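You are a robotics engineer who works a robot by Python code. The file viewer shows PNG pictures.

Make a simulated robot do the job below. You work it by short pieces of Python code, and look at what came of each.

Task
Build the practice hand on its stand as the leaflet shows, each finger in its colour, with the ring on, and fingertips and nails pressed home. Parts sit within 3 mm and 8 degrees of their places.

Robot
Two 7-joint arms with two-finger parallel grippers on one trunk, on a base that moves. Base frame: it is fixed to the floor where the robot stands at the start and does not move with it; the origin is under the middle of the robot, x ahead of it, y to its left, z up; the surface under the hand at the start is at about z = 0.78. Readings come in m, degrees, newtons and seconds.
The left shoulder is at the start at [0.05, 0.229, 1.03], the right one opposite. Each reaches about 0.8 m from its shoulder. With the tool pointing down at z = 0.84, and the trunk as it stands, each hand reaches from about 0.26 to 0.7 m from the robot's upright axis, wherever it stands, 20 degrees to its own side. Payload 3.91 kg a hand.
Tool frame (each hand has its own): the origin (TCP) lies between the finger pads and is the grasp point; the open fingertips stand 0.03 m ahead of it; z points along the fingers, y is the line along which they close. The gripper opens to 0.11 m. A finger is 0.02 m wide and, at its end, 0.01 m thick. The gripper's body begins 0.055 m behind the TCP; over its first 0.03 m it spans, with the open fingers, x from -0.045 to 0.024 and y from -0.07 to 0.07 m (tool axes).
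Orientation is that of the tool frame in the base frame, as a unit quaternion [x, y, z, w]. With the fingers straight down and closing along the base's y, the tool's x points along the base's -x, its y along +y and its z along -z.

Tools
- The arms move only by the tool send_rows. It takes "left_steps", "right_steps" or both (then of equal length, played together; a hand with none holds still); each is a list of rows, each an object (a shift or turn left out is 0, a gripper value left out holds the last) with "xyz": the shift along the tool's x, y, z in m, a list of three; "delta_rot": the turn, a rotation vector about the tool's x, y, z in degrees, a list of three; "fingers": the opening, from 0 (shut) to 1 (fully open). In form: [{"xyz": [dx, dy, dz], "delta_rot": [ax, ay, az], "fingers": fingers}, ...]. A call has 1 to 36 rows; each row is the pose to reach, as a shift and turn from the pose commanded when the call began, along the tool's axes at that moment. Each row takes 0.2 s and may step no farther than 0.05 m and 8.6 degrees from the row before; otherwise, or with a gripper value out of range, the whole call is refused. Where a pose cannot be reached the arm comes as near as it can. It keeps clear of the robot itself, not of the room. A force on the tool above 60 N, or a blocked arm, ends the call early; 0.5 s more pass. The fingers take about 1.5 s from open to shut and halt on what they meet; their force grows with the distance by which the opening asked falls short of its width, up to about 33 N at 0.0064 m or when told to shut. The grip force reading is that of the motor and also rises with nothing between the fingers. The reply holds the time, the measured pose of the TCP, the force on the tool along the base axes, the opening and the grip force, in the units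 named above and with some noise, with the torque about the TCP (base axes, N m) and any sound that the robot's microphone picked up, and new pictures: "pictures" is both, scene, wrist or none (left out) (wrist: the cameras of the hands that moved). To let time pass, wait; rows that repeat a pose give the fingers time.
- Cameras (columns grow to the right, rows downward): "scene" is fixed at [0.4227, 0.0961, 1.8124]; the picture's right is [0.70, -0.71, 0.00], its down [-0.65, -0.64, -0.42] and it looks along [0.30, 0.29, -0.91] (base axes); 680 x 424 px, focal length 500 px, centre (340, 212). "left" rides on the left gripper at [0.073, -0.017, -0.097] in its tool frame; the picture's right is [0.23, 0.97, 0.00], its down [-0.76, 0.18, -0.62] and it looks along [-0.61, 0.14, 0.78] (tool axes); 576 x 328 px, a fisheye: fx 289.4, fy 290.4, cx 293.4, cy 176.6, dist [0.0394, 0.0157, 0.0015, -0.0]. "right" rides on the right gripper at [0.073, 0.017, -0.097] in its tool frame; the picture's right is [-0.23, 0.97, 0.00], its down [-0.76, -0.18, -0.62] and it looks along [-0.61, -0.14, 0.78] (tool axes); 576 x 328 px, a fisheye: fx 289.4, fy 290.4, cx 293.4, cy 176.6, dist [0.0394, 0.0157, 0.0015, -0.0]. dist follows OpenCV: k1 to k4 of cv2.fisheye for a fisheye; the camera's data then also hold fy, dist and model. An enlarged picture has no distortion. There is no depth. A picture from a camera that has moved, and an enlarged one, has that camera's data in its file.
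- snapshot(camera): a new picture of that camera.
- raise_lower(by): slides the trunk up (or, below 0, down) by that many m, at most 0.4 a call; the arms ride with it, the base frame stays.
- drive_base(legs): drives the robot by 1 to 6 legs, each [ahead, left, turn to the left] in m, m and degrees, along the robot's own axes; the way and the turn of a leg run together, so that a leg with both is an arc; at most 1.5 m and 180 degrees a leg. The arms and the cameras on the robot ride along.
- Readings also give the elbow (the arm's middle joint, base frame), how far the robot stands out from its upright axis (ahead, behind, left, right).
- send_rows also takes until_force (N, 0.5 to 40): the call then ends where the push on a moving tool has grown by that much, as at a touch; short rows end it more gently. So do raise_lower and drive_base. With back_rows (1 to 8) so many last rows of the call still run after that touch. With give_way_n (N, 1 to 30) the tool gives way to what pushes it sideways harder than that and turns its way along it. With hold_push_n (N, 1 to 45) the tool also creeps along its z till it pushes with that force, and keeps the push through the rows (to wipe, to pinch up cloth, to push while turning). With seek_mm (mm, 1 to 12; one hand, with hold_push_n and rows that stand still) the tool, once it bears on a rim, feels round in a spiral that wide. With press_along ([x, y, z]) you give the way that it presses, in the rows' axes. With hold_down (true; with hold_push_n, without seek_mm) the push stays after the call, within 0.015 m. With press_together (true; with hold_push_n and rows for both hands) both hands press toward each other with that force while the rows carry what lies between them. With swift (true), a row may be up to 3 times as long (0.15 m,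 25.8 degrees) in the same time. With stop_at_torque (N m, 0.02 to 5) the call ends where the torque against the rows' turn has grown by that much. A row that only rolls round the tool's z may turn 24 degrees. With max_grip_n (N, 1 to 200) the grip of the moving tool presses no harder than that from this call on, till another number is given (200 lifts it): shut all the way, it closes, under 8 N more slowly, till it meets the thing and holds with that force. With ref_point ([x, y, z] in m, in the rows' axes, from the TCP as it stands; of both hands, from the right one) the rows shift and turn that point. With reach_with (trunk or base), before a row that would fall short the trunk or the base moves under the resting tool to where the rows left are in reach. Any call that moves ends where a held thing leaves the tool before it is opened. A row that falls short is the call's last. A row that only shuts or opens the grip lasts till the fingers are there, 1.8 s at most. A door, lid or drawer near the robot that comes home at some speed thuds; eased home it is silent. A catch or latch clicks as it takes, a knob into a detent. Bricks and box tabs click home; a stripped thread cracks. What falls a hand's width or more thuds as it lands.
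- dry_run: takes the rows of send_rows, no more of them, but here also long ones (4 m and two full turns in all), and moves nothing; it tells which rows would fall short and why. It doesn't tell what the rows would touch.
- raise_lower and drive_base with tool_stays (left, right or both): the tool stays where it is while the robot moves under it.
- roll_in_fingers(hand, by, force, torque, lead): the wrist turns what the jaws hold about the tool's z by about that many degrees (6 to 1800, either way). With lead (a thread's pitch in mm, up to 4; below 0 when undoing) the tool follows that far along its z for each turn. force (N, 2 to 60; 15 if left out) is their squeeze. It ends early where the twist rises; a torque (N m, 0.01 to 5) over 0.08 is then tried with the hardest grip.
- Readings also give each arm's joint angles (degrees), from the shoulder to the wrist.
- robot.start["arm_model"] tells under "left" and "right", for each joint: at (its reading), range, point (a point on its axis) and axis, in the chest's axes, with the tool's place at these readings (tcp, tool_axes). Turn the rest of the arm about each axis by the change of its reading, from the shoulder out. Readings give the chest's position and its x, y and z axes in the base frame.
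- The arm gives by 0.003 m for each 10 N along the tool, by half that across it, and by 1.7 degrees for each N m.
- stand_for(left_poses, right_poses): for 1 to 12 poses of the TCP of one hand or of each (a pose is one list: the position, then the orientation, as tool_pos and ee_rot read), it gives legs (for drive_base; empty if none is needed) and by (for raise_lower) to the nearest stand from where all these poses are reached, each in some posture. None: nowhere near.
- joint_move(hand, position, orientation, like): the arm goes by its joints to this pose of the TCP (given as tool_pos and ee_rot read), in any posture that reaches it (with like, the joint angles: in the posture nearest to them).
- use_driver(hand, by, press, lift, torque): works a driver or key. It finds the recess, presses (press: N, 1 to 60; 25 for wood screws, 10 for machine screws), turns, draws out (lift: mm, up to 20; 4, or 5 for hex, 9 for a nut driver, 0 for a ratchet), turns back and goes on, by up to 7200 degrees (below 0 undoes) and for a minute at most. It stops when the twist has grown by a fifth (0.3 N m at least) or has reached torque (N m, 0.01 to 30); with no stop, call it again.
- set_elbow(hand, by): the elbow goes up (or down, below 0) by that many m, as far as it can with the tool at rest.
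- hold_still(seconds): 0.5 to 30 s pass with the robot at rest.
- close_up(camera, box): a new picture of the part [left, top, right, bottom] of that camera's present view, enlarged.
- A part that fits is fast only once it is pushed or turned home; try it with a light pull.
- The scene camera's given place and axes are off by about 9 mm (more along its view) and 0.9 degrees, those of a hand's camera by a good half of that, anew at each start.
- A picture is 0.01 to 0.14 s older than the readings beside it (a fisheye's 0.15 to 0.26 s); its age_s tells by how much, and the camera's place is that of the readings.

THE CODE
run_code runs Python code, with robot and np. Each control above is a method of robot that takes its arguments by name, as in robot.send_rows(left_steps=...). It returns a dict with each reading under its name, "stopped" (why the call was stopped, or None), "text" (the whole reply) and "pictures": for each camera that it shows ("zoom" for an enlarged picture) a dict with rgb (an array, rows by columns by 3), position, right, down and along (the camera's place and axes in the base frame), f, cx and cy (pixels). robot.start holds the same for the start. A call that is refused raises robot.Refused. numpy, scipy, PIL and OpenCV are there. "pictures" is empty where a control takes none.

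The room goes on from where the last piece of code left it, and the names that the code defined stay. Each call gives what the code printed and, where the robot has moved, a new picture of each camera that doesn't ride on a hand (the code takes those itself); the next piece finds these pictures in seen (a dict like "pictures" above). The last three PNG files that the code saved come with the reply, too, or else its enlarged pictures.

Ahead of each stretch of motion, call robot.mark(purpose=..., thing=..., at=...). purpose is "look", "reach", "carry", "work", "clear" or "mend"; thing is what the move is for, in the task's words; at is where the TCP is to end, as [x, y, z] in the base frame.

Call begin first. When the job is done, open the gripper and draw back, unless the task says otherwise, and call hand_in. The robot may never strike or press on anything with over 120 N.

Request:
begin()

```text
The code runs in /workdir/runs/start0.
time_s: 0.0
left_tool_pos: [0.356, 0.3699, 1.1197]
left_ee_rot: [-0.001, 1.0, -0.001, 0.0]
left_contact_force: [-0.3, -0.5, -1.1]
left_moment: [0.0, 0.01, -0.02]
left_gripper_width: 0.11
left_finger_force: 0.0
left_joint angles: [-4.7, 128.1, 28.5, 95.9, 131.4, -103.7, 22.7]
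left_elbow: [0.084, 0.4665, 1.2271]
right_tool_pos: [0.4154, -0.0369, 1.1164]
right_ee_rot: [0.001, 1.0, 0.0, 0.0]
right_contact_force: [0.4, 0.6, 0.8]
right_moment: [-0.01, 0.0, 0.0]
right_gripper_width: 0.11
right_finger_force: 0.1
right_joint angles: [116.7, 14.5, -74.4, 78.9, -66.6, 115.2, -106.7]
right_elbow: [0.3194, -0.2864, 1.1722]
trunk travel left (down, up): [-0.25, 0.253]
robot x, y, heading: [0.0038, 0.0004, -0.0]
stands out: [0.46, 0.295, 0.539, 0.356]
chest position: [-0.0003, 0.0007, 1.0314]
chest axes: [[1.0, 0.0, 0.0], [0.0, 1.0, 0.0], [0.0, 0.0, 1.0]]
at 0 s; pictures: scene
```

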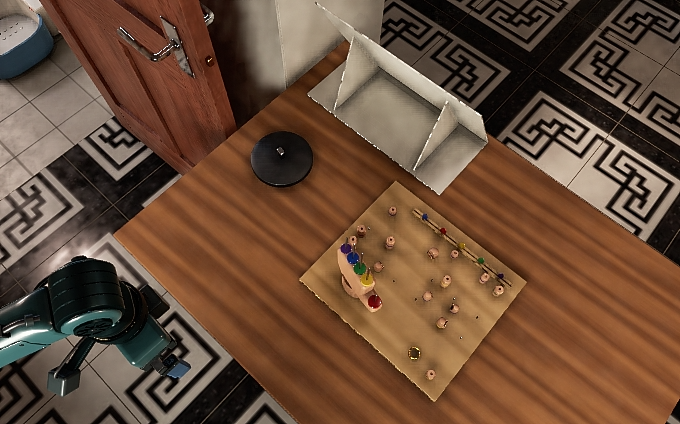

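```python
import numpy as np
from PIL import Image
print(robot.start.keys())
print(robot.start['arm_model'])
r=robot.close_up(camera='scene', box=[290,170,540,410])
print(r['text'])
z=r['pictures']['zoom']; print({k:(v if k!='rgb' else v.shape) for k,v in z.items()})
Image.fromarray(z['rgb']).save('a.png')
r=robot.snapshot(camera='left'); Image.fromarray(r['pictures']['left']['rgb']).save('b.png')
print({k:(v if k!='rgb' else v.shape) for k,v in r['pictures']['left'].items()})
r=robot.snapshot(camera='right'); Image.fromarray(r['pictures']['right']['rgb']).save('c.png')
```

```text
dict_keys(['stopped', 'text', 'time_s', 'left_tool_pos', 'left_ee_rot', 'left_contact_force', 'left_moment', 'left_gripper_width', 'left_finger_force', 'left_joint angles', 'left_elbow', 'right_tool_pos', 'right_ee_rot', 'right_contact_force', 'right_moment', 'right_gripper_width', 'right_finger_force', 'right_joint angles', 'right_elbow', 'trunk travel left (down, up)', 'robot x, y, heading', 'stands out', 'chest position', 'chest axes', 'pictures', 'arm_model'])
{'left': {'at': [-4.73, 128.09, 28.5, 95.92, 131.39, -103.67, 22.7], 'range': [[-66.0, 170.0], [-23.0, 147.0], [-147.0, 147.0], [2.0, 144.0], [-164.0, 164.0], [-115.0, 115.0], [-172.0, 172.0]], 'point': [[0.05, 0.1646, 0.0], [0.05, 0.229, 0.0], [0.0547, 0.3022, 0.0572], [0.0839, 0.4671, 0.1966], [0.1729, 0.4463, 0.2322], [0.3558, 0.37, 0.2805], [0.3558, 0.37, 0.2255]], 'axis': [[0.0, -1.0, 0.0], [0.9966, 0.0, -0.0825], [-0.0509, -0.7871, -0.6148], [0.4185, 0.5421, -0.7287], [-0.8967, 0.3739, -0.2368], [-0.3848, -0.923, -0.0003], [-0.0006, 0.0, 1.0]], 'slides': [False, False, False, False, False, False, False], 'tcp': [0.3559, 0.37, 0.0905], 'tool_axes': [[-1.0, -0.0012, -0.0006], [-0.0012, 1.0, 0.0], [0.0006, 0.0, -1.0]]}, 'right':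 {'at': [116.66, 14.53, -74.45, 78.9, -66.63, 115.16, -106.73], 'range': [[-66.0, 170.0], [-23.0, 147.0], [-147.0, 147.0], [2.0, 144.0], [-164.0, 164.0], [-115.0, 115.0], [-172.0, 172.0]], 'point': [[0.05, -0.1646, 0.0], [0.05, -0.229, 0.0], [0.1305, -0.2523, 0.0404], [0.3201, -0.2881, 0.1416], [0.3617, -0.2134, 0.1896], [0.4149, -0.0366, 0.2763], [0.4149, -0.0366, 0.2213]], 'axis': [[0.0, -1.0, 0.0], [0.4486, 0.0, -0.8937], [0.8651, -0.2508, 0.4343], [-0.4923, -0.2596, 0.8308], [0.2604, 0.8668, 0.4251], [-0.9577, 0.2878, -0.0001], [0.0001, -0.0001, -1.0]], 'slides': [False, False, False, False, False, False, False], 'tcp': [0.4149, -0.0366, 0.0863], 'tool_axes': [[-1.0, 0.0, -0.0001], [0.0, 1.0, -0.0001], [0.0001, -0.0001, -1.0]]}}
1.77 times; it has an f, cx and cy of its own
{'position': array([0.4227, 0.0961, 1.8124]), 'right': array([ 0.7017, -0.7124,  0.    ]), 'down': array([-0.6482, -0.6384, -0.4151]), 'along': array([ 0.2957,  0.2913, -0.9098]), 'f': 883.4, 'cx': 207.5, 'cy': 74.2, 'age_s': 0.062, 'rgb': (424, 680, 3)}
{'position': array([0.2812, 0.3531, 1.2153]), 'right': array([-2.287e-01,  9.735e-01, -1.000e-04]), 'down': array([0.7612, 0.1789, 0.6233]), 'along': array([ 0.6068,  0.1424, -0.782 ]), 'f': 289.4, 'cx': 293.4, 'cy': 176.6, 'fy': 290.4, 'dist': array([ 0.0394,  0.0157,  0.0015, -0.    ]), 'model': 'fisheye', 'age_s': 0.183, 'rgb': (328, 576, 3)}
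at 0 s; pictures: a.png, b.png, c.png
```

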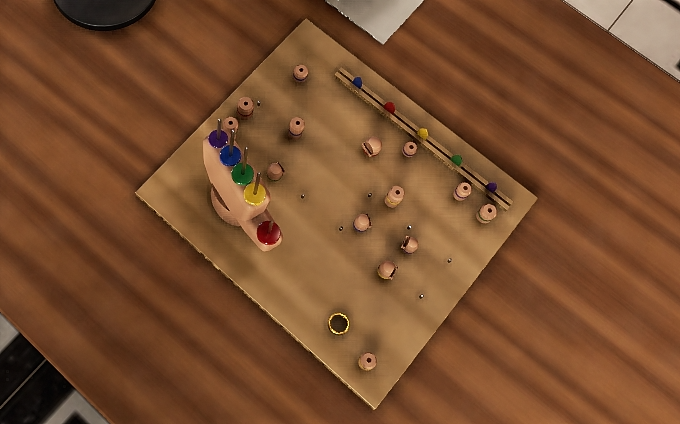

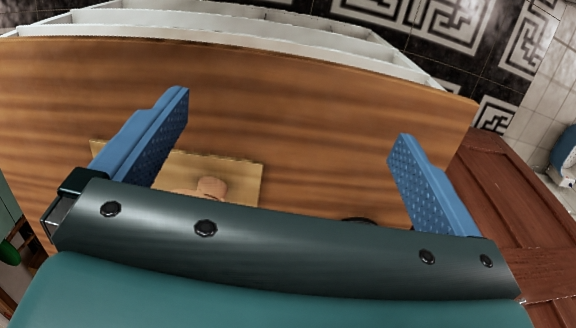

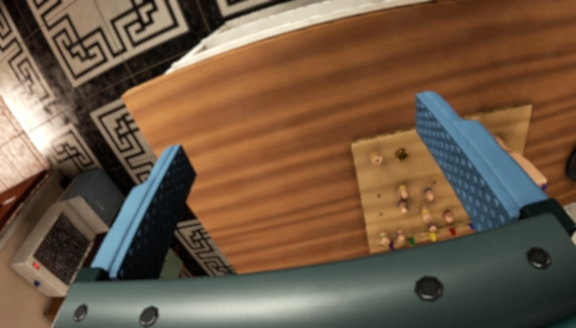

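```python
def zoom(cam, box, name=None):
    r=robot.close_up(camera=cam, box=box)
    z=r['pictures']['zoom']
    if name: Image.fromarray(z['rgb']).save(name)
    return z
z1=zoom('scene',[290,0,500,200],'a.png')
z2=zoom('scene',[310,230,423,320],'b.png')
z3=zoom('scene',[400,195,520,300],'c.png')
print(z1['f'],z2['f'],z3['f'])
```

```text
1060.0 2355.6 2019.1
at 0 s; pictures: a.png, b.png, c.png
```

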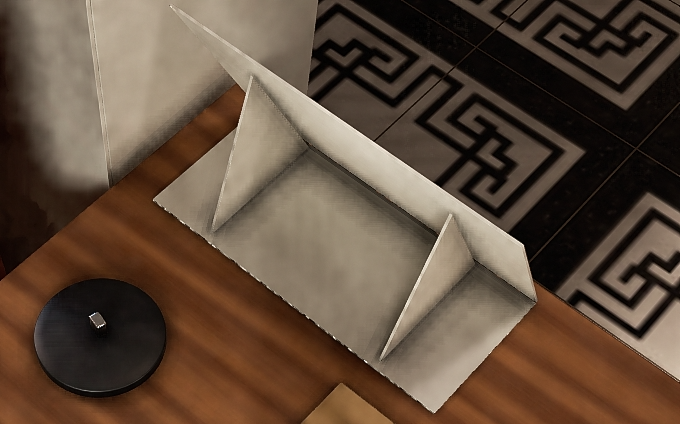

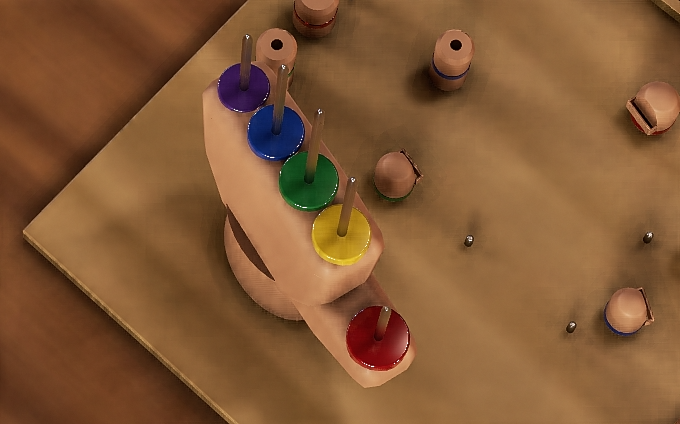

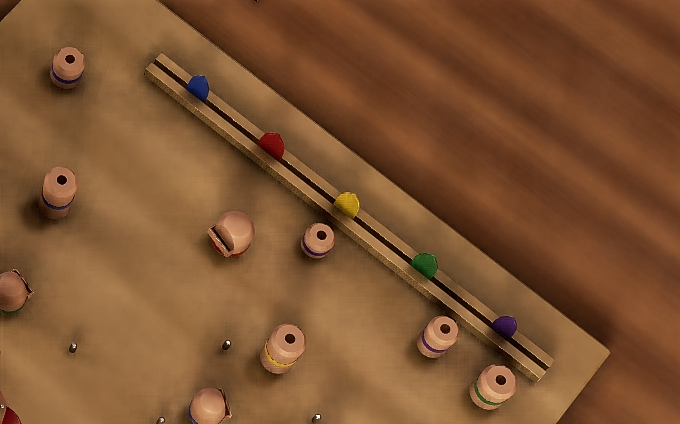

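```python
import cv2
def ray(p,u,v):
    if p.get('model')=='fisheye':
        K=np.array([[p['f'],0,p['cx']],[0,p['fy'],p['cy']],[0,0,1.]])
        xd=(u-p['cx'])/p['f']; yd=(v-p['cy'])/p['fy']
        td=np.hypot(xd,yd); t=td; k=p['dist']
        for i in range(30):
            t=td/(1+k[0]*t**2+k[1]*t**4+k[2]*t**6+k[3]*t**8)
        s=np.sin(t)/max(td,1e-12)
        d=p['right']*xd*s+p['down']*yd*s+p['along']*np.cos(t)
    else:
        d=p['along']+p['right']*(u-p['cx'])/p['f']+p['down']*(v-p['cy'])/p['f']
    return d/np.linalg.norm(d)
def hit(p,u,v,z):
    d=ray(p,u,v); return p['position']+d*(z-p['position'][2])/d[2]
def proj(p,X):
    X=np.asarray(X,float)-p['position']
    x,y,z=X@p['right'],X@p['down'],X@p['along']
    if p.get('model')=='fisheye':
        r=np.hypot(x,y); t=np.arctan2(r,z); k=p['dist']
        td=t*(1+k[0]*t**2+k[1]*t**4+k[2]*t**6+k[3]*t**8)
        return np.stack([p['cx']+p['f']*td*x/r,p['cy']+p['fy']*td*y/r],-1)
    return np.stack([p['cx']+p['f']*x/z,p['cy']+p['f']*y/z],-1)
np.set_printoptions(precision=4,suppress=True)
for uv in [(153,202),(432,412),(536,300),(212,232),(308,148),(381,360),(475,265),(100,340)]:
    print(uv,hit(z1,*uv,0.78))
for z in [0.85,0.9,0.95,1.0,1.05]:
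    print(z,hit(z1,524,246,z),hit(z1,170,6,z),hit(z1,250,76,z),hit(z1,450,213,z))
S=robot.start['pictures']['scene']
for uv in [(113,234),(680,265),(299,280),(396,180),(527,283),(434,402)]:
    print(uv,hit(S,*uv,0.78))
Rr=robot.snapshot(camera='right')['pictures']['right']
Ll=robot.snapshot(camera='left')['pictures']['left']
for uv in [(125,92),(235,272),(352,143),(531,105)]: print('R',uv,hit(Rr,*uv,0.78))
for uv in [(478,100),(263,165),(90,140)]: print('L',uv,hit(Ll,*uv,0.78))
a=zoom('scene',[300,0,413,70],'a.png')
a=zoom('scene',[400,80,513,200],'b.png')
```

```text
(153, 202) [0.9312 0.7154 0.78  ]
(432, 412) [0.9494 0.2964 0.78  ]
(536, 300) [1.1431 0.3037 0.78  ]
(212, 232) [0.9499 0.6343 0.78  ]
(308, 148) [1.1216 0.6385 0.78  ]
(381, 360) [0.9593 0.3784 0.78  ]
(475, 265) [1.1315 0.3836 0.78  ]
(100, 340) [0.7572 0.6202 0.78  ]
0.85 [1.1404 0.3416 0.85  ] [1.1175 0.873  0.85  ] [1.1054 0.7242 0.85  ] [1.1178 0.4275 0.85  ]
0.9 [1.1031 0.3289 0.9   ] [1.0814 0.8326 0.9   ] [1.0699 0.6915 0.9   ] [1.0817 0.4103 0.9   ]
0.95 [1.0658 0.3161 0.95  ] [1.0453 0.7922 0.95  ] [1.0344 0.6589 0.95  ] [1.0456 0.393  0.95  ]
1.0 [1.0285 0.3033 1.    ] [1.0092 0.7519 1.    ] [0.999  0.6263 1.    ] [1.0095 0.3758 1.    ]
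1.05 [0.9913 0.2906 1.05  ] [0.9731 0.7115 1.05  ] [0.9635 0.5936 1.05  ] [0.9734 0.3586 1.05  ]
(113, 234) [0.3655 0.7487 0.78  ]
(680, 265) [ 1.1849 -0.1862  0.78  ]
(299, 280) [0.583 0.377 0.78 ]
(396, 180) [0.9087 0.3911 0.78  ]
(527, 283) [0.9194 0.026  0.78  ]
(434, 402) [0.598  0.0137 0.78  ]
R (125, 92) [ 0.4326 -0.3402  0.78  ]
R (235, 272) [ 0.9716 -0.332   0.78  ]
R (352, 143) [0.6297 0.0206 0.78  ]
R (531, 105) [0.6119 0.3935 0.78  ]
L (478, 100) [0.3725 0.7149 0.78  ]
L (263, 165) [0.6051 0.3707 0.78  ]
L (90, 140) [0.6213 0.0106 0.78  ]
at 0 s; pictures: a.png, b.png
```

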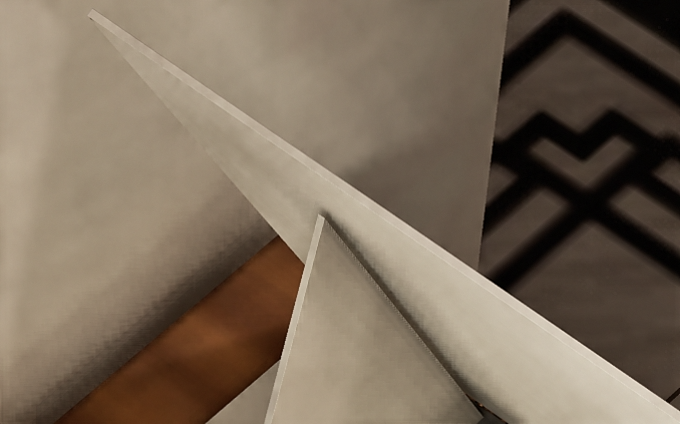

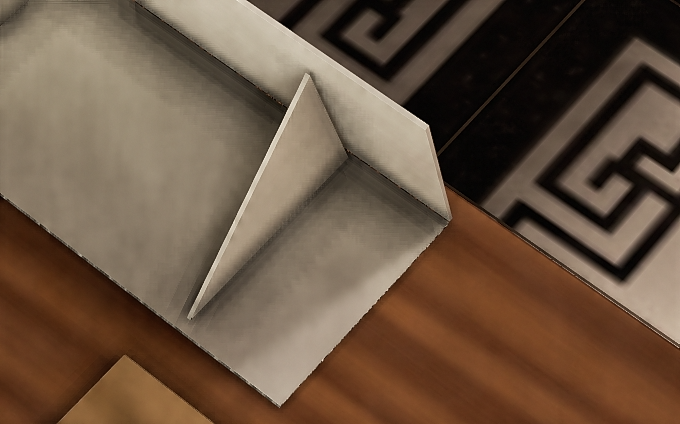

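```python
a=zoom('left',[100,0,480,120],'a.png')
a=zoom('right',[0,0,400,250],'b.png')
a=zoom('scene',[0,150,340,424],'c.png')
for p in [[0.88,0.2,0.83],[0.76,0.62,0.9],[0.66,0.26,0.95],[0.66,0.05,0.83],[0.8,0.2,0.83]]:
    print(p, robot.stand_for(left_poses=[p+[0,1,0,0]])['text'], '|', robot.stand_for(right_poses=[p+[0,1,0,0]])['text'])
```

```text
[0.88, 0.2, 0.83] legs: [[0.075, 0.225, 0.0], [0.0, 0.0, -90.0]]
by: 0.0 | legs: [[0.075, 0.15, 0.0], [0.0, 0.0, 90.0]]
by: 0.0
[0.76, 0.62, 0.9] legs: [[0.075, 0.45, 0.0], [0.0, 0.0, -60.0]]
by: 0.0 | legs: [[0.075, 0.525, 0.0], [0.0, 0.0, 60.0]]
by: 0.0
[0.66, 0.26, 0.95] legs: [[0.075, 0.0, 0.0], [0.0, 0.0, -15.0]]
by: 0.0 | legs: [[0.075, 0.225, 0.0], [0.0, 0.0, 30.0]]
by: 0.0
[0.66, 0.05, 0.83] legs: [[0.075, -0.075, 0.0], [0.0, 0.0, -15.0]]
by: 0.0 | legs: [[0.075, 0.15, 0.0], [0.0, 0.0, 15.0]]
by: 0.0
[0.8, 0.2, 0.83] legs: [[0.075, 0.075, 0.0], [0.0, 0.0, -60.0]]
by: 0.0 | legs: [[0.075, 0.225, 0.0], [0.0, 0.0, 60.0]]
by: 0.0
at 0 s; pictures: scene, a.png, b.png, c.png
```

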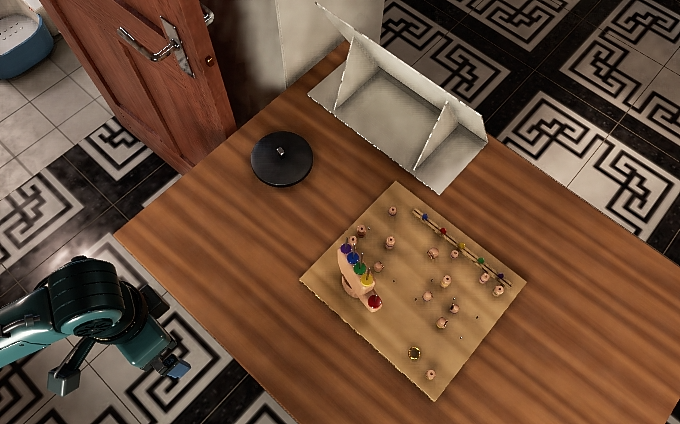

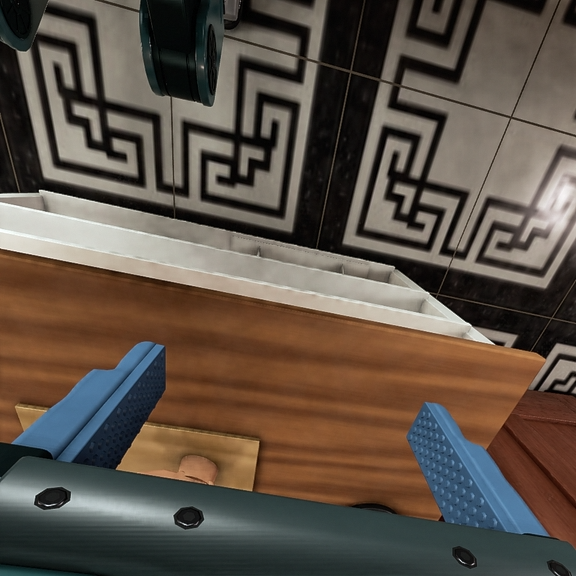

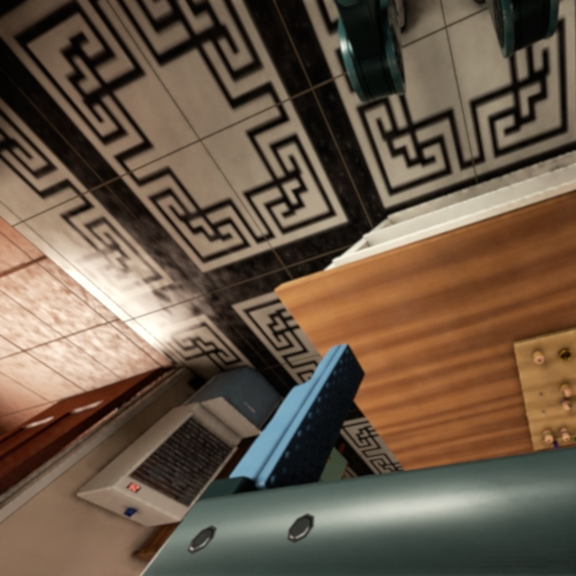

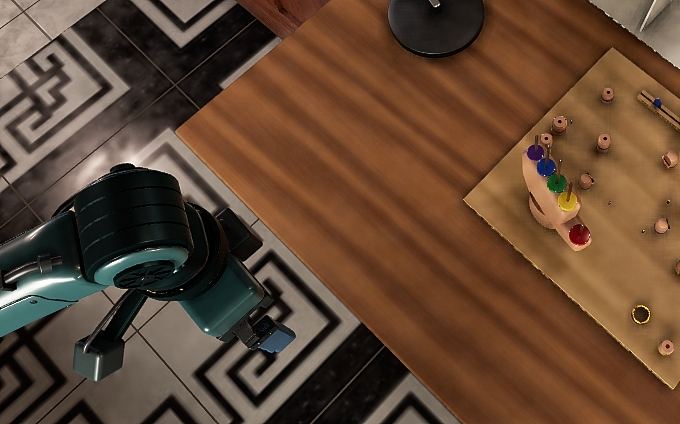

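```python
def big(z,name,s=1.6):
    im=Image.fromarray(z['rgb']); im.resize((int(im.width*s),int(im.height*s)),Image.LANCZOS).save(name)
Z={}
Z['a']=zoom('scene',[325,200,438,270]); big(Z['a'],'a.png')
Z['b']=zoom('scene',[400,265,513,335]); big(Z['b'],'b.png')
Z['c']=zoom('scene',[370,325,483,395]); big(Z['c'],'c.png')
print(Z['a']['f'])
```

```text
3008.9
at 0 s; pictures: a.png, b.png, c.png
```

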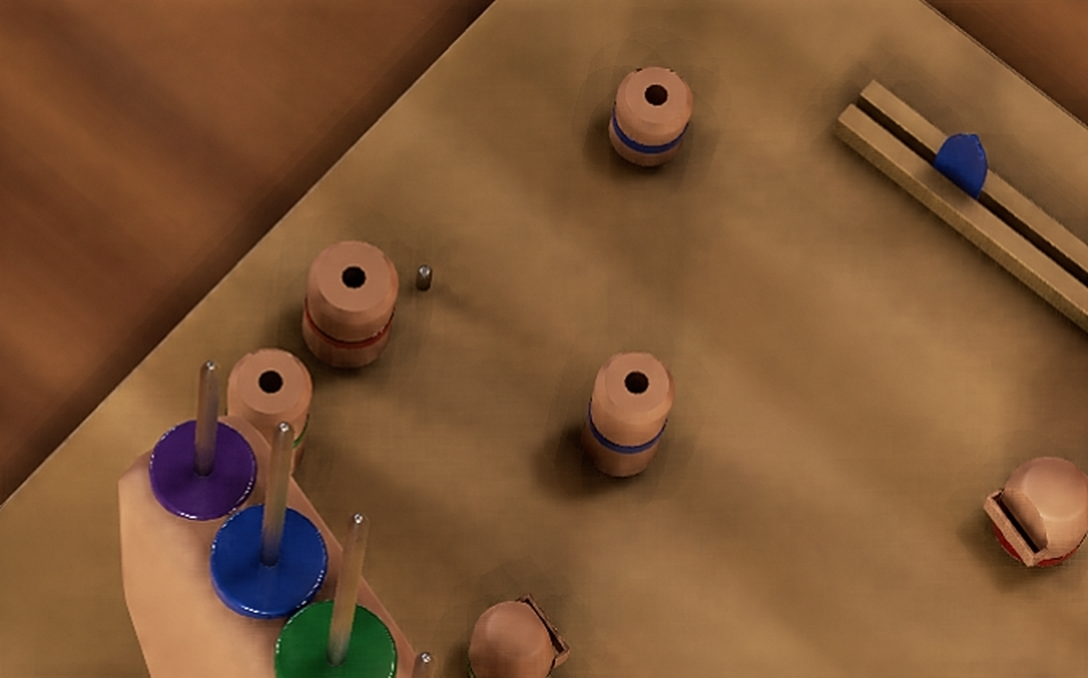

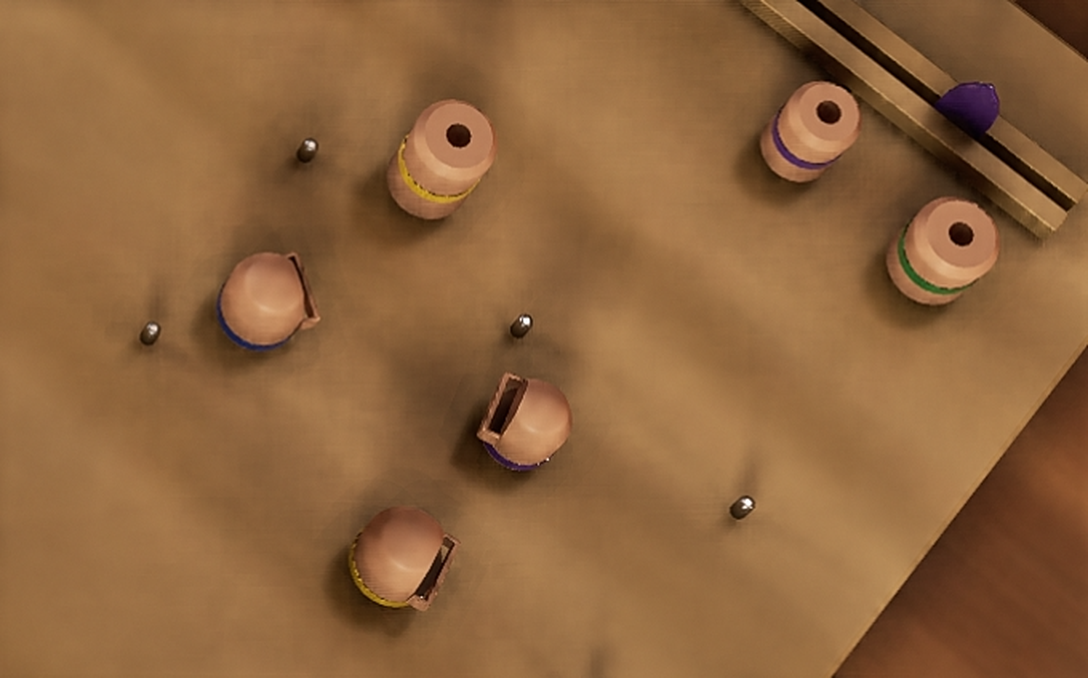

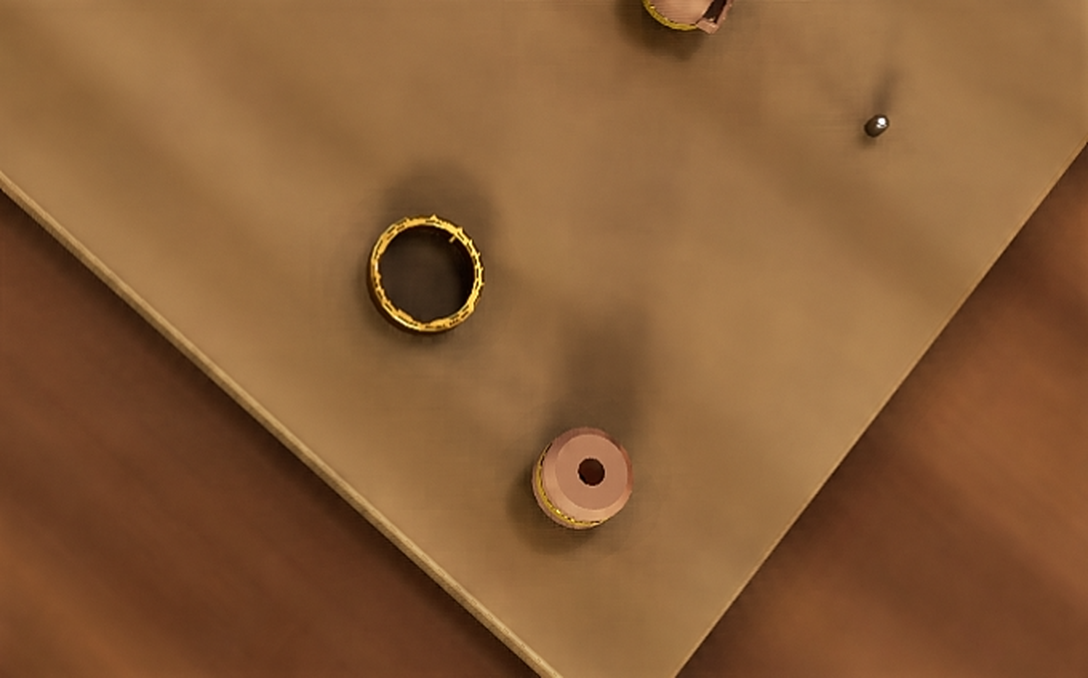

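```python
Z['d']=zoom('scene',[225,122,338,192]); big(Z['d'],'a.png')
Z['e']=zoom('scene',[400,200,513,270]); big(Z['e'],'b.png')
Z['f']=zoom('scene',[305,240,418,315]); big(Z['f'],'c.png')
```

```text
at 0 s; pictures: a.png, b.png, c.png
```

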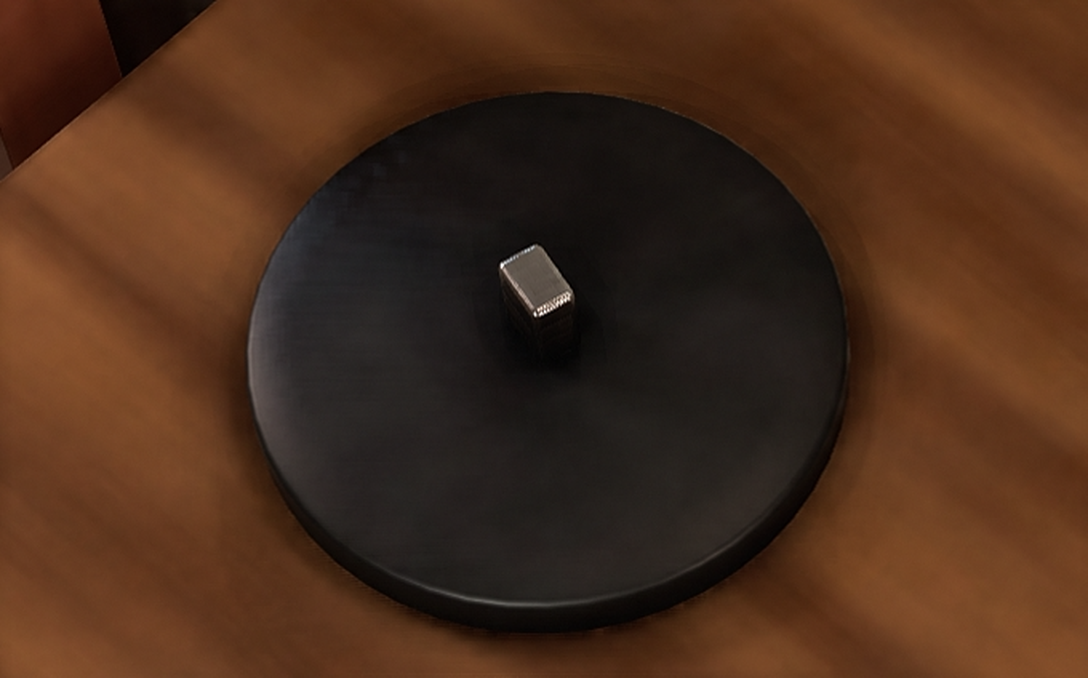

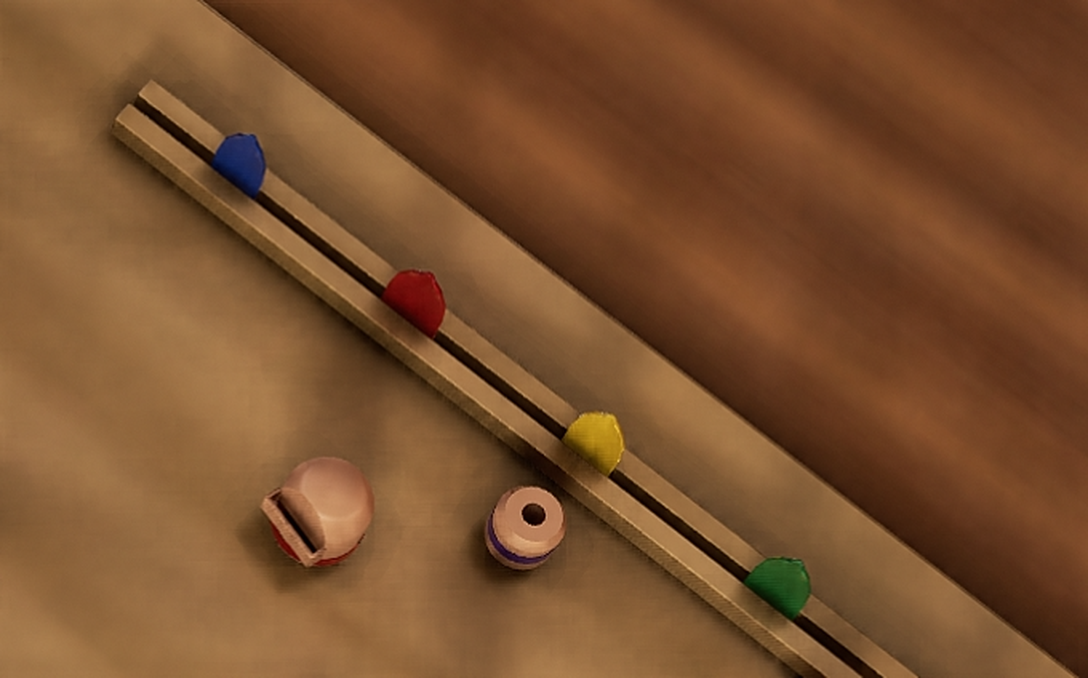

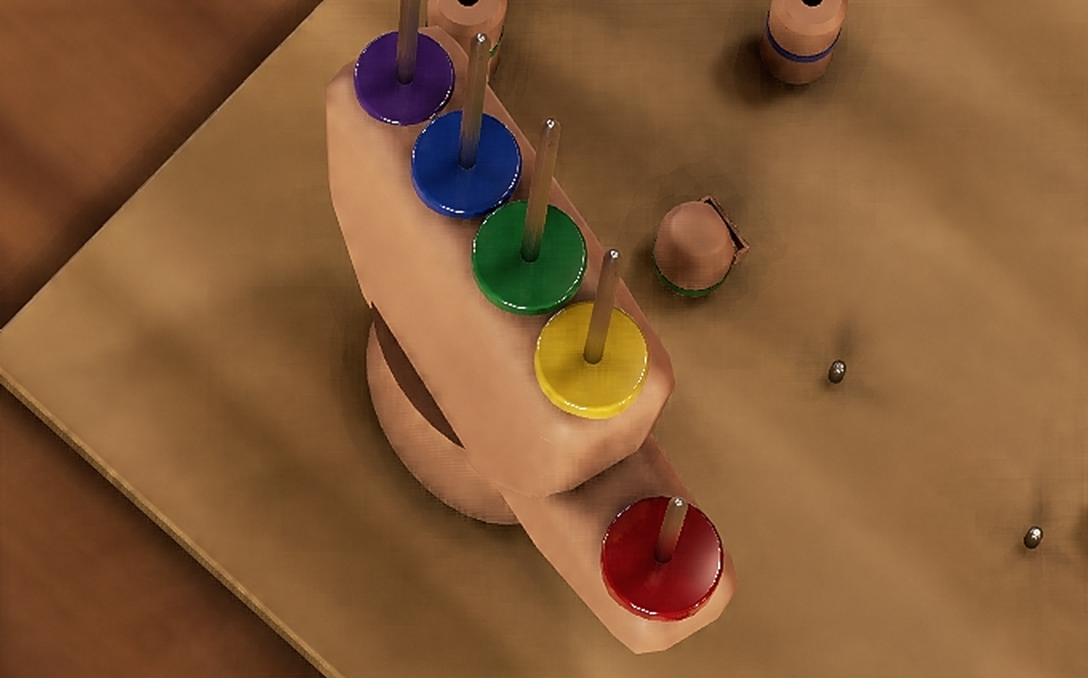

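```python
a=zoom('left',[100,0,480,120])
for uv in [(40,190),(230,231),(395,268)]: print('shelf foot',hit(a,*uv,0.0))
for uv in [(0,250),(545,357),(300,308)]: print('table edge',hit(a,*uv,0.78))
for uv in [(185,100),(150,90),(215,100),(20,45)]: print('wheel',hit(a,*uv,0.08))
b=zoom('right',[0,0,400,250])
for uv in [(375,98),(520,50)]: print('wheel R',hit(b,*uv,0.08))
s=1.6
def H(k,u,v,z): return hit(Z[k],(u+.5)/s-.5,(v+.5)/s-.5,z)
print('stand', H('d',549,350,0.795), H('d',248,350,0.795),H('d',849,350,0.795))
pc=[H('d',*uv,0.83) for uv in [(499,264),(539,244),(574,294),(536,317)]]
print(np.array(pc)); d=(pc[0]+pc[1]-pc[2]-pc[3])/2; print(np.degrees(np.arctan2(d[1],d[0])),np.linalg.norm(d), np.linalg.norm(pc[0]-pc[1]))
for n,uv in dict(purple=(404,76),blue=(466,163),green=(529,256),yellow=(592,358),red=(662,557)).items(): print(n,H('f',*uv,0.90),H('f',*uv,0.86))
for n,uv in dict(b=(240,170),r=(414,305),y=(594,447),g=(778,592)).items(): print(n,H('e',*uv,0.80))
print(H('b',968,112,0.80))
r=robot.stand_for(left_poses=[[0.875,0.07,0.82,0.7071,0.7071,0,0],[0.757,0.62,0.95,0.7071,0.7071,0,0]]);print(r['text'])
r=robot.stand_for(left_poses=[[0.875,0.07,0.82,-0.7071,0.7071,0,0],[0.757,0.62,0.95,-0.7071,0.7071,0,0]]);print(r['text'])
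a=zoom('left',[60,0,330,40],'a.png')
a=zoom('right',[250,0,576,40],'b.png')
```

```text
shelf foot [ 0.4536 -0.3482  0.    ]
shelf foot [0.4276 0.1872 0.    ]
shelf foot [0.4059 0.712  0.    ]
table edge [0.4099 0.0465 0.78  ]
table edge [0.3783 0.7208 0.78  ]
table edge [0.393  0.3861 0.78  ]
wheel [0.1855 0.0667 0.08  ]
wheel [ 0.1876 -0.0126  0.08  ]
wheel [0.1694 0.1351 0.08  ]
wheel [ 0.1828 -0.2873  0.08  ]
wheel R [ 0.1513 -0.228   0.08  ]
wheel R [0.155 0.196 0.08 ]
stand [0.7569 0.6169 0.795 ] [0.7053 0.6693 0.795 ] [0.8084 0.5647 0.795 ]
[[0.7532 0.6248 0.83  ]
 [0.7636 0.6222 0.83  ]
 [0.76   0.606  0.83  ]
 [0.7494 0.6078 0.83  ]]
77.57534997352236 0.01698396315982721 0.010787857414664205
purple [0.6721 0.3255 0.9   ] [0.683  0.3356 0.86  ]
blue [0.6673 0.3024 0.9   ] [0.678  0.3114 0.86  ]
green [0.6617 0.2785 0.9   ] [0.6722 0.2865 0.86  ]
yellow [0.6548 0.2538 0.9   ] [0.665  0.2607 0.86  ]
red [0.6341 0.2146 0.9   ] [0.6434 0.2198 0.86  ]
b [0.8743 0.2771 0.8   ]
r [0.8765 0.2271 0.8   ]
y [0.8783 0.1763 0.8   ]
g [0.88   0.1258 0.8   ]
[0.8825 0.0755 0.8   ]
legs: None
by: None
legs: None
by: None
at 0 s; pictures: scene, a.png, b.png
```

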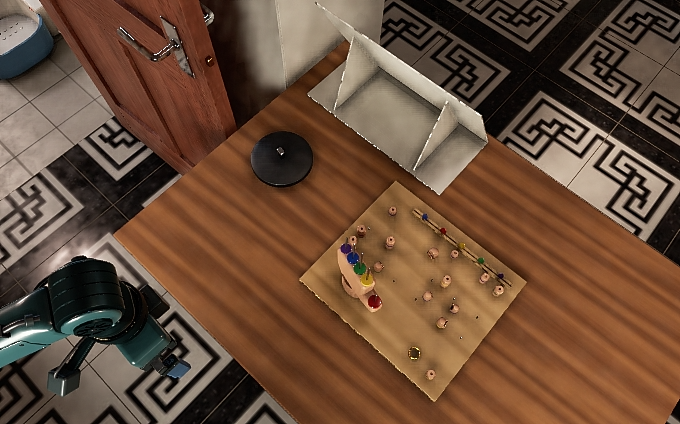

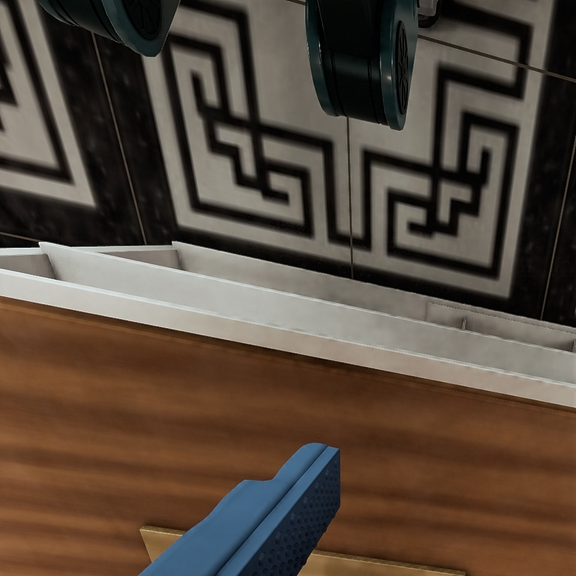

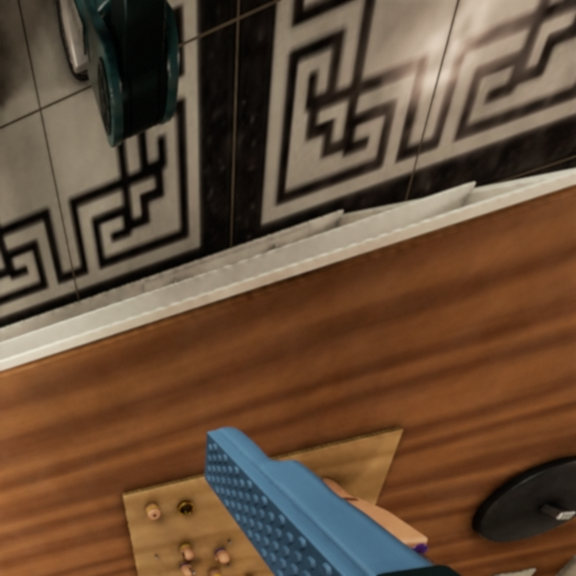

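```python
a=zoom('left',[0,0,500,10],'a.png')
b=zoom('right',[100,0,576,10],'b.png')
print({k:v for k,v in a.items() if k!='rgb'})
c=zoom('scene',[100,0,400,190],'c.png')
```

```text
{'position': array([0.2812, 0.3531, 1.2153]), 'right': array([-0.2287,  0.9735, -0.0001]), 'down': array([0.7612, 0.1789, 0.6233]), 'along': array([ 0.6068,  0.1424, -0.782 ]), 'f': 217.6, 'cx': 367.5, 'cy': 466.4, 'age_s': 0.183}
at 0 s; pictures: a.png, b.png, c.png
```

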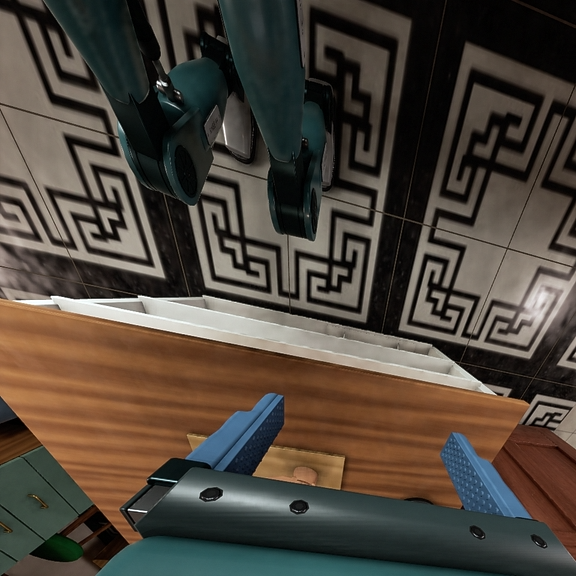

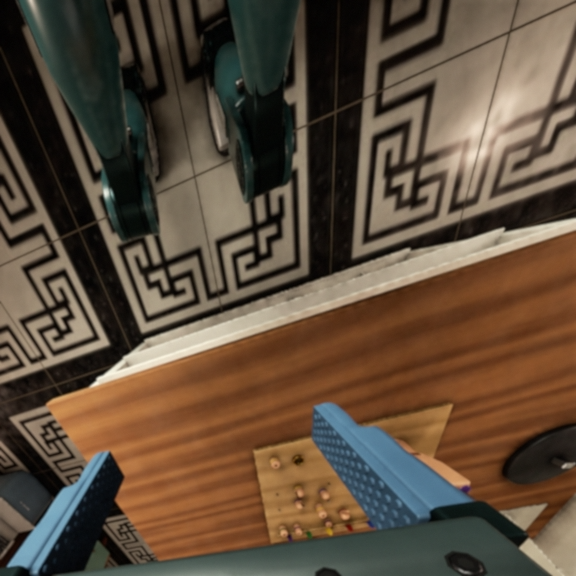

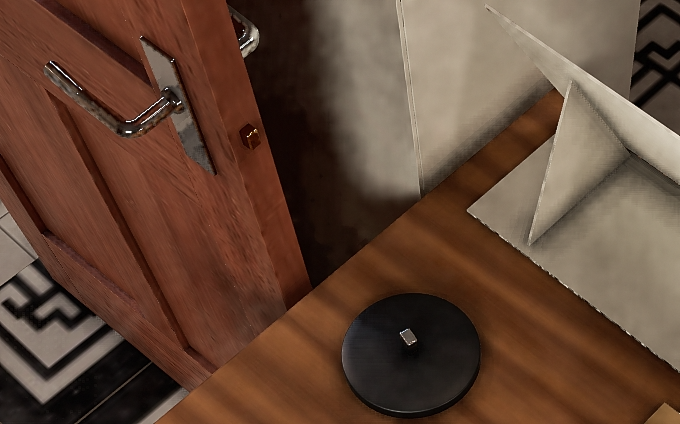

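```python
from scipy.spatial.transform import Rotation as Rot, Slerp
from scipy.optimize import least_squares
def tri(obs):
    A=np.zeros((3,3));B=np.zeros(3)
    for p,u,v in obs:
        d=ray(p,u,v);M=np.eye(3)-np.outer(d,d);A+=M;B+=M@p['position']
    X=np.linalg.solve(A,B)
    return X,[float(np.linalg.norm(np.cross(X-p['position'],ray(p,u,v)))) for p,u,v in obs]
print('Lknee',tri([(a,295,238),(b,268,198)]),'Rknee',tri([(a,175,198),(b,138,238)]))
print('toes',hit(a,327,190,0.02),hit(a,245,162,0.02),hit(a,335,150,0.02))
print('door edge', [hit(c,*uv,z) for uv,z in [((250,135),1.0),((285,310),0.7),((310,290),0.7),((225,0),1.15)]])
print('wall', hit(c,422,197,0.78),hit(c,556,90,0.78),hit(c,160,420,0.78))
AM=robot.start['arm_model']
def fk(q,hand='left',full=False):
    m=AM[hand];R=np.eye(3);t=np.zeros(3);pts=[]
    for i in range(7):
        p=np.array(m['point'][i]);ax=np.array(m['axis'][i]);ax=ax/np.linalg.norm(ax)
        pts.append(R@p+t)
        Ri=Rot.from_rotvec(ax*np.radians(q[i]-m['at'][i])).as_matrix()
        t=t+R@(p-Ri@p);R=R@Ri
    P=R@np.array(m['tcp'])+t;Rt=R@np.array(m['tool_axes']).T
    return (P,Rt,np.array(pts)) if full else (P,Rt)
def Rz(d): return Rot.from_euler('z',d,degrees=True).as_matrix()
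def ik(P,R,base,q0,hand='left',w=1e-4):
    Rb=Rz(base[2]);Pc=Rb.T@(np.array(P)-np.array([base[0],base[1],base[3]]));Rc=Rb.T@R
    rg=np.array(AM[hand]['range'])
    q0=np.clip(np.array(q0,float),rg[:,0]+3.1,rg[:,1]-3.1)
    def f(q):
        p,r=fk(q,hand);return np.r_[(p-Pc)*10,Rot.from_matrix(r@Rc.T).as_rotvec()*2,w*(q-q0)]
    s=least_squares(f,q0,bounds=(rg[:,0]+3,rg[:,1]-3))
    p,r,pts=fk(s.x,hand,True)
    return s.x,np.linalg.norm(p-Pc),np.degrees(Rot.from_matrix(r@Rc.T).magnitude()),Rb@pts[3]+np.array([base[0],base[1],base[3]])
def Rdown(camaz,lean=0):
    # camaz: azimuth of tool x (side of the camera); lean>0: fingers tip toward the camera side
    x=np.array([np.cos(np.radians(camaz)),np.sin(np.radians(camaz)),0]);z=np.array([0,0,-1.]);y=np.cross(z,x)
    R=np.c_[x,y,z];return R@Rot.from_euler('y',lean,degrees=True).as_matrix()
for e in [2,10,20,30,40]:
    q=np.array(AM['left']['at']);q[3]=e;p,r,pts=fk(q,full=True);print(e,np.linalg.norm(pts[5]-pts[1]))
q0=AM['left']['at']
for h in [-60,-75]:
  base=[0.125,0.22,h,1.10]
  for nm,P,az in [('stand',[0.767,0.66,1.0],-102),('stand',[0.767,0.66,1.0],78),('nail',[0.8825,0.0755,0.83],-88),('nail',[0.8825,0.0755,0.83],92),('palm',[0.66,0.28,0.9],-105),('ring',[0.63,0.08,0.82],-100)]:
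    print(h,nm,az,ik(P,Rdown(az),base,q0))
```

```text
Lknee (array([0.2181, 0.1496, 0.4241]), [0.0007791210092284398, 0.0007791210092284092]) Rknee (array([ 0.2061, -0.1634,  0.3647]), [0.004001875177604975, 0.004001875177604887])
toes [0.04  0.151 0.02 ] [ 0.0432 -0.1209  0.02  ] [-0.0486  0.1668  0.02  ]
door edge [array([0.7431, 0.7908, 1.    ]), array([0.7235, 0.8139, 0.7   ]), array([0.7623, 0.8143, 0.7   ]), array([0.7584, 0.7854, 1.15  ])]
wall [0.9106 0.7678 0.78  ] [1.1329 0.7699 0.78  ] [0.5237 0.7512 0.78  ]
2 0.610587012359215
10 0.6111493602685273
20 0.6076674220138006
30 0.5995620303383598
40 0.5868949243454332
-60 stand -102 (array([ 52.7062, 130.2626, -88.8313,  52.3138, 125.8966, -83.4823,
        58.189 ]), np.float64(2.7629004431328023e-06), np.float64(0.0004622862080871459), array([0.4909, 0.5433, 1.2124]))
-60 stand 78 (array([  65.5044,  129.561 ,  -81.4719,   52.3005,  108.646 ,  -91.042 ,
       -117.9238]), np.float64(5.8258170172917414e-06), np.float64(0.0017143029651465983), array([0.4839, 0.5595, 1.1782]))
-60 nail -88 (array([-63.    , 135.7909,   0.0083,  56.8477, 157.2295, -51.8106,
       124.4861]), np.float64(0.01602353413726436), np.float64(3.5870565667779233), array([0.639 , 0.22  , 1.1831]))
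-60 nail 92 (array([-63.    , 135.7782,   0.0269,  56.8475, 157.2   , -51.8165,
       -55.5003]), np.float64(0.01601312252720937), np.float64(3.584735396422439), array([0.6391, 0.22  , 1.183 ]))
-60 palm -105 (array([ -0.8404, 144.    , -52.7868, 126.137 , 137.2606, -30.4399,
       114.9458]), np.float64(4.17872633816937e-06), np.float64(0.002514241652714621), array([0.5251, 0.3753, 1.3412]))
-60 ring -100 (array([-42.2295, 144.    ,  -4.4057, 114.5688, 123.4201, -27.2672,
       164.2115]), np.float64(6.71373910615205e-06), np.float64(0.004257423404527692), array([0.5986, 0.2247, 1.2716]))
-75 stand -102 (array([  81.8814,  136.7233,  -73.029 ,   30.7436,   83.2003, -100.8819,
         47.2471]), np.float64(3.1552802950097433e-06), np.float64(0.0006524397736237184), array([0.5236, 0.4921, 1.1357]))
-75 stand 78 (array([  81.0062,  136.9009,  -74.8838,   30.7292,   85.6579, -100.1976,
       -132.6928]), np.float64(1.1415465881712984e-05), np.float64(0.0031342268611893242), array([0.5231, 0.492 , 1.1384]))
-75 nail -88 (array([ 12.1573,  77.9922,  -8.3345,  58.4779,  77.8686, -87.3127,
       137.9044]), np.float64(6.129309963246306e-06), np.float64(0.001933701448276895), array([0.6601, 0.2769, 1.0383]))
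-75 nail 92 (array([ 13.162 ,  79.1736, -11.5046,  58.487 ,  80.0176, -86.0987,
       -41.8552]), np.float64(9.954552065483551e-06), np.float64(0.00252185112053276), array([0.6611, 0.2775, 1.0439]))
-75 palm -105 (array([ 73.7277, 144.    , -89.9526, 126.6402,  95.1048, -75.9416,
       131.9376]), np.float64(0.005356384487541233), np.float64(1.416852811981976), array([0.4914, 0.504 , 1.1669]))
-75 ring -100 (array([-31.475 , 144.    , -34.4951, 123.7512, 146.423 , -12.2651,
       140.1465]), np.float64(8.807187250533295e-06), np.float64(0.006353937904768704), array([0.5806, 0.1438, 1.2996]))
at 0 s; pictures: none, as the robot has not moved
```

```python
px=dict(blueS=('a',656,94),red1=('a',353,277),greenL=('a',270,382),blueL=('a',636,382),yellowL=('b',458,135),purpleL=('b',828,112),greenS=('b',961,234),yellowS=('c',591,472),purpleS=('e',533,513),
 tipB=('b',262,295),tipP=('b',531,420),tipY=('b',398,552),tipR=('e',331,500),tipG=('f',694,243),ring=('c',427,273))
for n,(k,u,v) in px.items(): print(n,H(k,u,v,0.815))
def sweep(P,R,base,n=36):
    # analytic swivel scan via numeric IK with elbow target
    Rb=Rz(base[2]);o=np.array([base[0],base[1],base[3]])
    W=Rb.T@(np.array(P)-0.19*R[:,2]-o);S0=np.array([0.05,0.229,0]);d=W-S0
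    return np.linalg.norm(d),np.degrees(np.arctan2(d[1],d[0])),d[2]
for base in [[0.125,0.24,-68,1.10],[0.125,0.22,-65,1.12],[0.125,0.25,-70,1.12]]:
    print(base)
    for nm,P in [('standP',[0.767,0.66,0.96]),('standPhi',[0.767,0.66,1.07]),('nailP',[0.8825,0.0755,0.835]),('nailB',[0.874,0.277,0.835]),('greenS',[0.85,0.06,0.825]),('palm',[0.66,0.28,0.9]),('ring',[0.63,0.08,0.82]),('greenL',[0.72,0.35,0.83])]:
        print('  ',nm,np.round(sweep(P,Rdown(-100),base),3))
```

```text
blueS [0.833  0.3366 0.815 ]
red1 [0.7517 0.3547 0.815 ]
greenL [0.7205 0.3504 0.815 ]
blueL [0.7775 0.2925 0.815 ]
yellowL [0.7948 0.1507 0.815 ]
purpleL [0.8546 0.0973 0.815 ]
greenS [0.8529 0.0605 0.815 ]
yellowS [0.6273 0.0528 0.815 ]
purpleS [0.85   0.1749 0.815 ]
tipB [0.7385 0.1579 0.815 ]
tipP [0.7576 0.1004 0.815 ]
tipY [0.7168 0.1025 0.815 ]
tipR [0.8212 0.2085 0.815 ]
tipG [0.7129 0.2705 0.815 ]
ring [0.6335 0.1012 0.815 ]
[0.125, 0.24, -68, 1.1]
   standP [  0.562 110.803   0.05 ]
   standPhi [  0.583 110.803   0.16 ]
   nailP [ 0.57  46.825 -0.075]
   nailB [ 0.523 67.732 -0.075]
   greenS [ 0.547 44.048 -0.085]
   palm [ 0.304 68.108 -0.01 ]
   ring [ 0.351 31.946 -0.09 ]
   greenL [ 0.379 78.974 -0.08 ]
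[0.125, 0.22, -65, 1.12]
   standP [  0.568 108.229   0.03 ]
   standPhi [  0.584 108.229   0.14 ]
   nailP [ 0.572 44.667 -0.095]
   nailB [ 0.529 65.61  -0.095]
   greenS [ 0.55  41.923 -0.105]
   palm [ 0.308 66.596 -0.03 ]
   ring [ 0.354 30.282 -0.11 ]
   greenL [ 0.388 77.1   -0.1  ]
[0.125, 0.25, -70, 1.12]
   standP [  0.559 112.745   0.03 ]
   standPhi [  0.575 112.745   0.14 ]
   nailP [ 0.572 48.599 -0.095]
   nailB [ 0.525 69.519 -0.095]
   greenS [ 0.55  45.809 -0.105]
   palm [ 0.304 69.747 -0.03 ]
   ring [ 0.356 33.562 -0.11 ]
   greenL [ 0.382 80.719 -0.1  ]
at 0 s; pictures: none, as the robot has not moved
```

```python
ST={}
def upd(r):
    global ST
    ST=r
    return r
def show(r,hand='left'):
    print('stop',r['stopped'],'t',r['time_s'],'pos',np.array(r[hand+'_tool_pos']),'F',r[hand+'_contact_force'],'M',r[hand+'_moment'],'w',r[hand+'_gripper_width'],'g',r[hand+'_finger_force'])
robot.mark(purpose='reach',thing='practice hand parts and leaflet',at=[0.6,0.05,1.2])
r=upd(robot.raise_lower(by=0.08))
r=upd(robot.drive_base(legs=[[-0.040,0.281,-68]]))
print(r['text'])
```

```text
time_s: 5.1
left_tool_pos: [0.5964, 0.0558, 1.2007]
left_ee_rot: [0.558, 0.83, 0.0, 0.001]
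left_contact_force: [-1.5, 0.2, 0.9]
left_moment: [0.01, 0.0, -0.01]
left_gripper_width: 0.11
left_finger_force: 0.0
left_joint angles: [-4.7, 128.2, 28.4, 95.8, 131.5, -103.7, 22.6]
left_elbow: [0.5811, 0.3408, 1.3072]
right_tool_pos: [0.24, -0.1519, 1.1967]
right_ee_rot: [0.558, 0.83, 0.0, 0.0]
right_contact_force: [0.2, 0.0, 0.6]
right_moment: [-0.01, 0.0, -0.01]
right_gripper_width: 0.11
right_finger_force: 0.1
right_joint angles: [116.9, 14.5, -74.6, 78.8, -66.5, 115.1, -106.8]
right_elbow: [-0.0267, -0.1568, 1.2512]
trunk travel left (down, up): [-0.329, 0.174]
robot x, y, heading: [0.1202, 0.2505, -68.0]
stands out: [0.46, 0.295, 0.539, 0.356]
chest position: [0.119, 0.2455, 1.109]
chest axes: [[0.3761, -0.9266, -0.0002], [0.9266, 0.3761, 0.0], [0.0001, -0.0002, 1.0]]
at 5 s; pictures: scene
```

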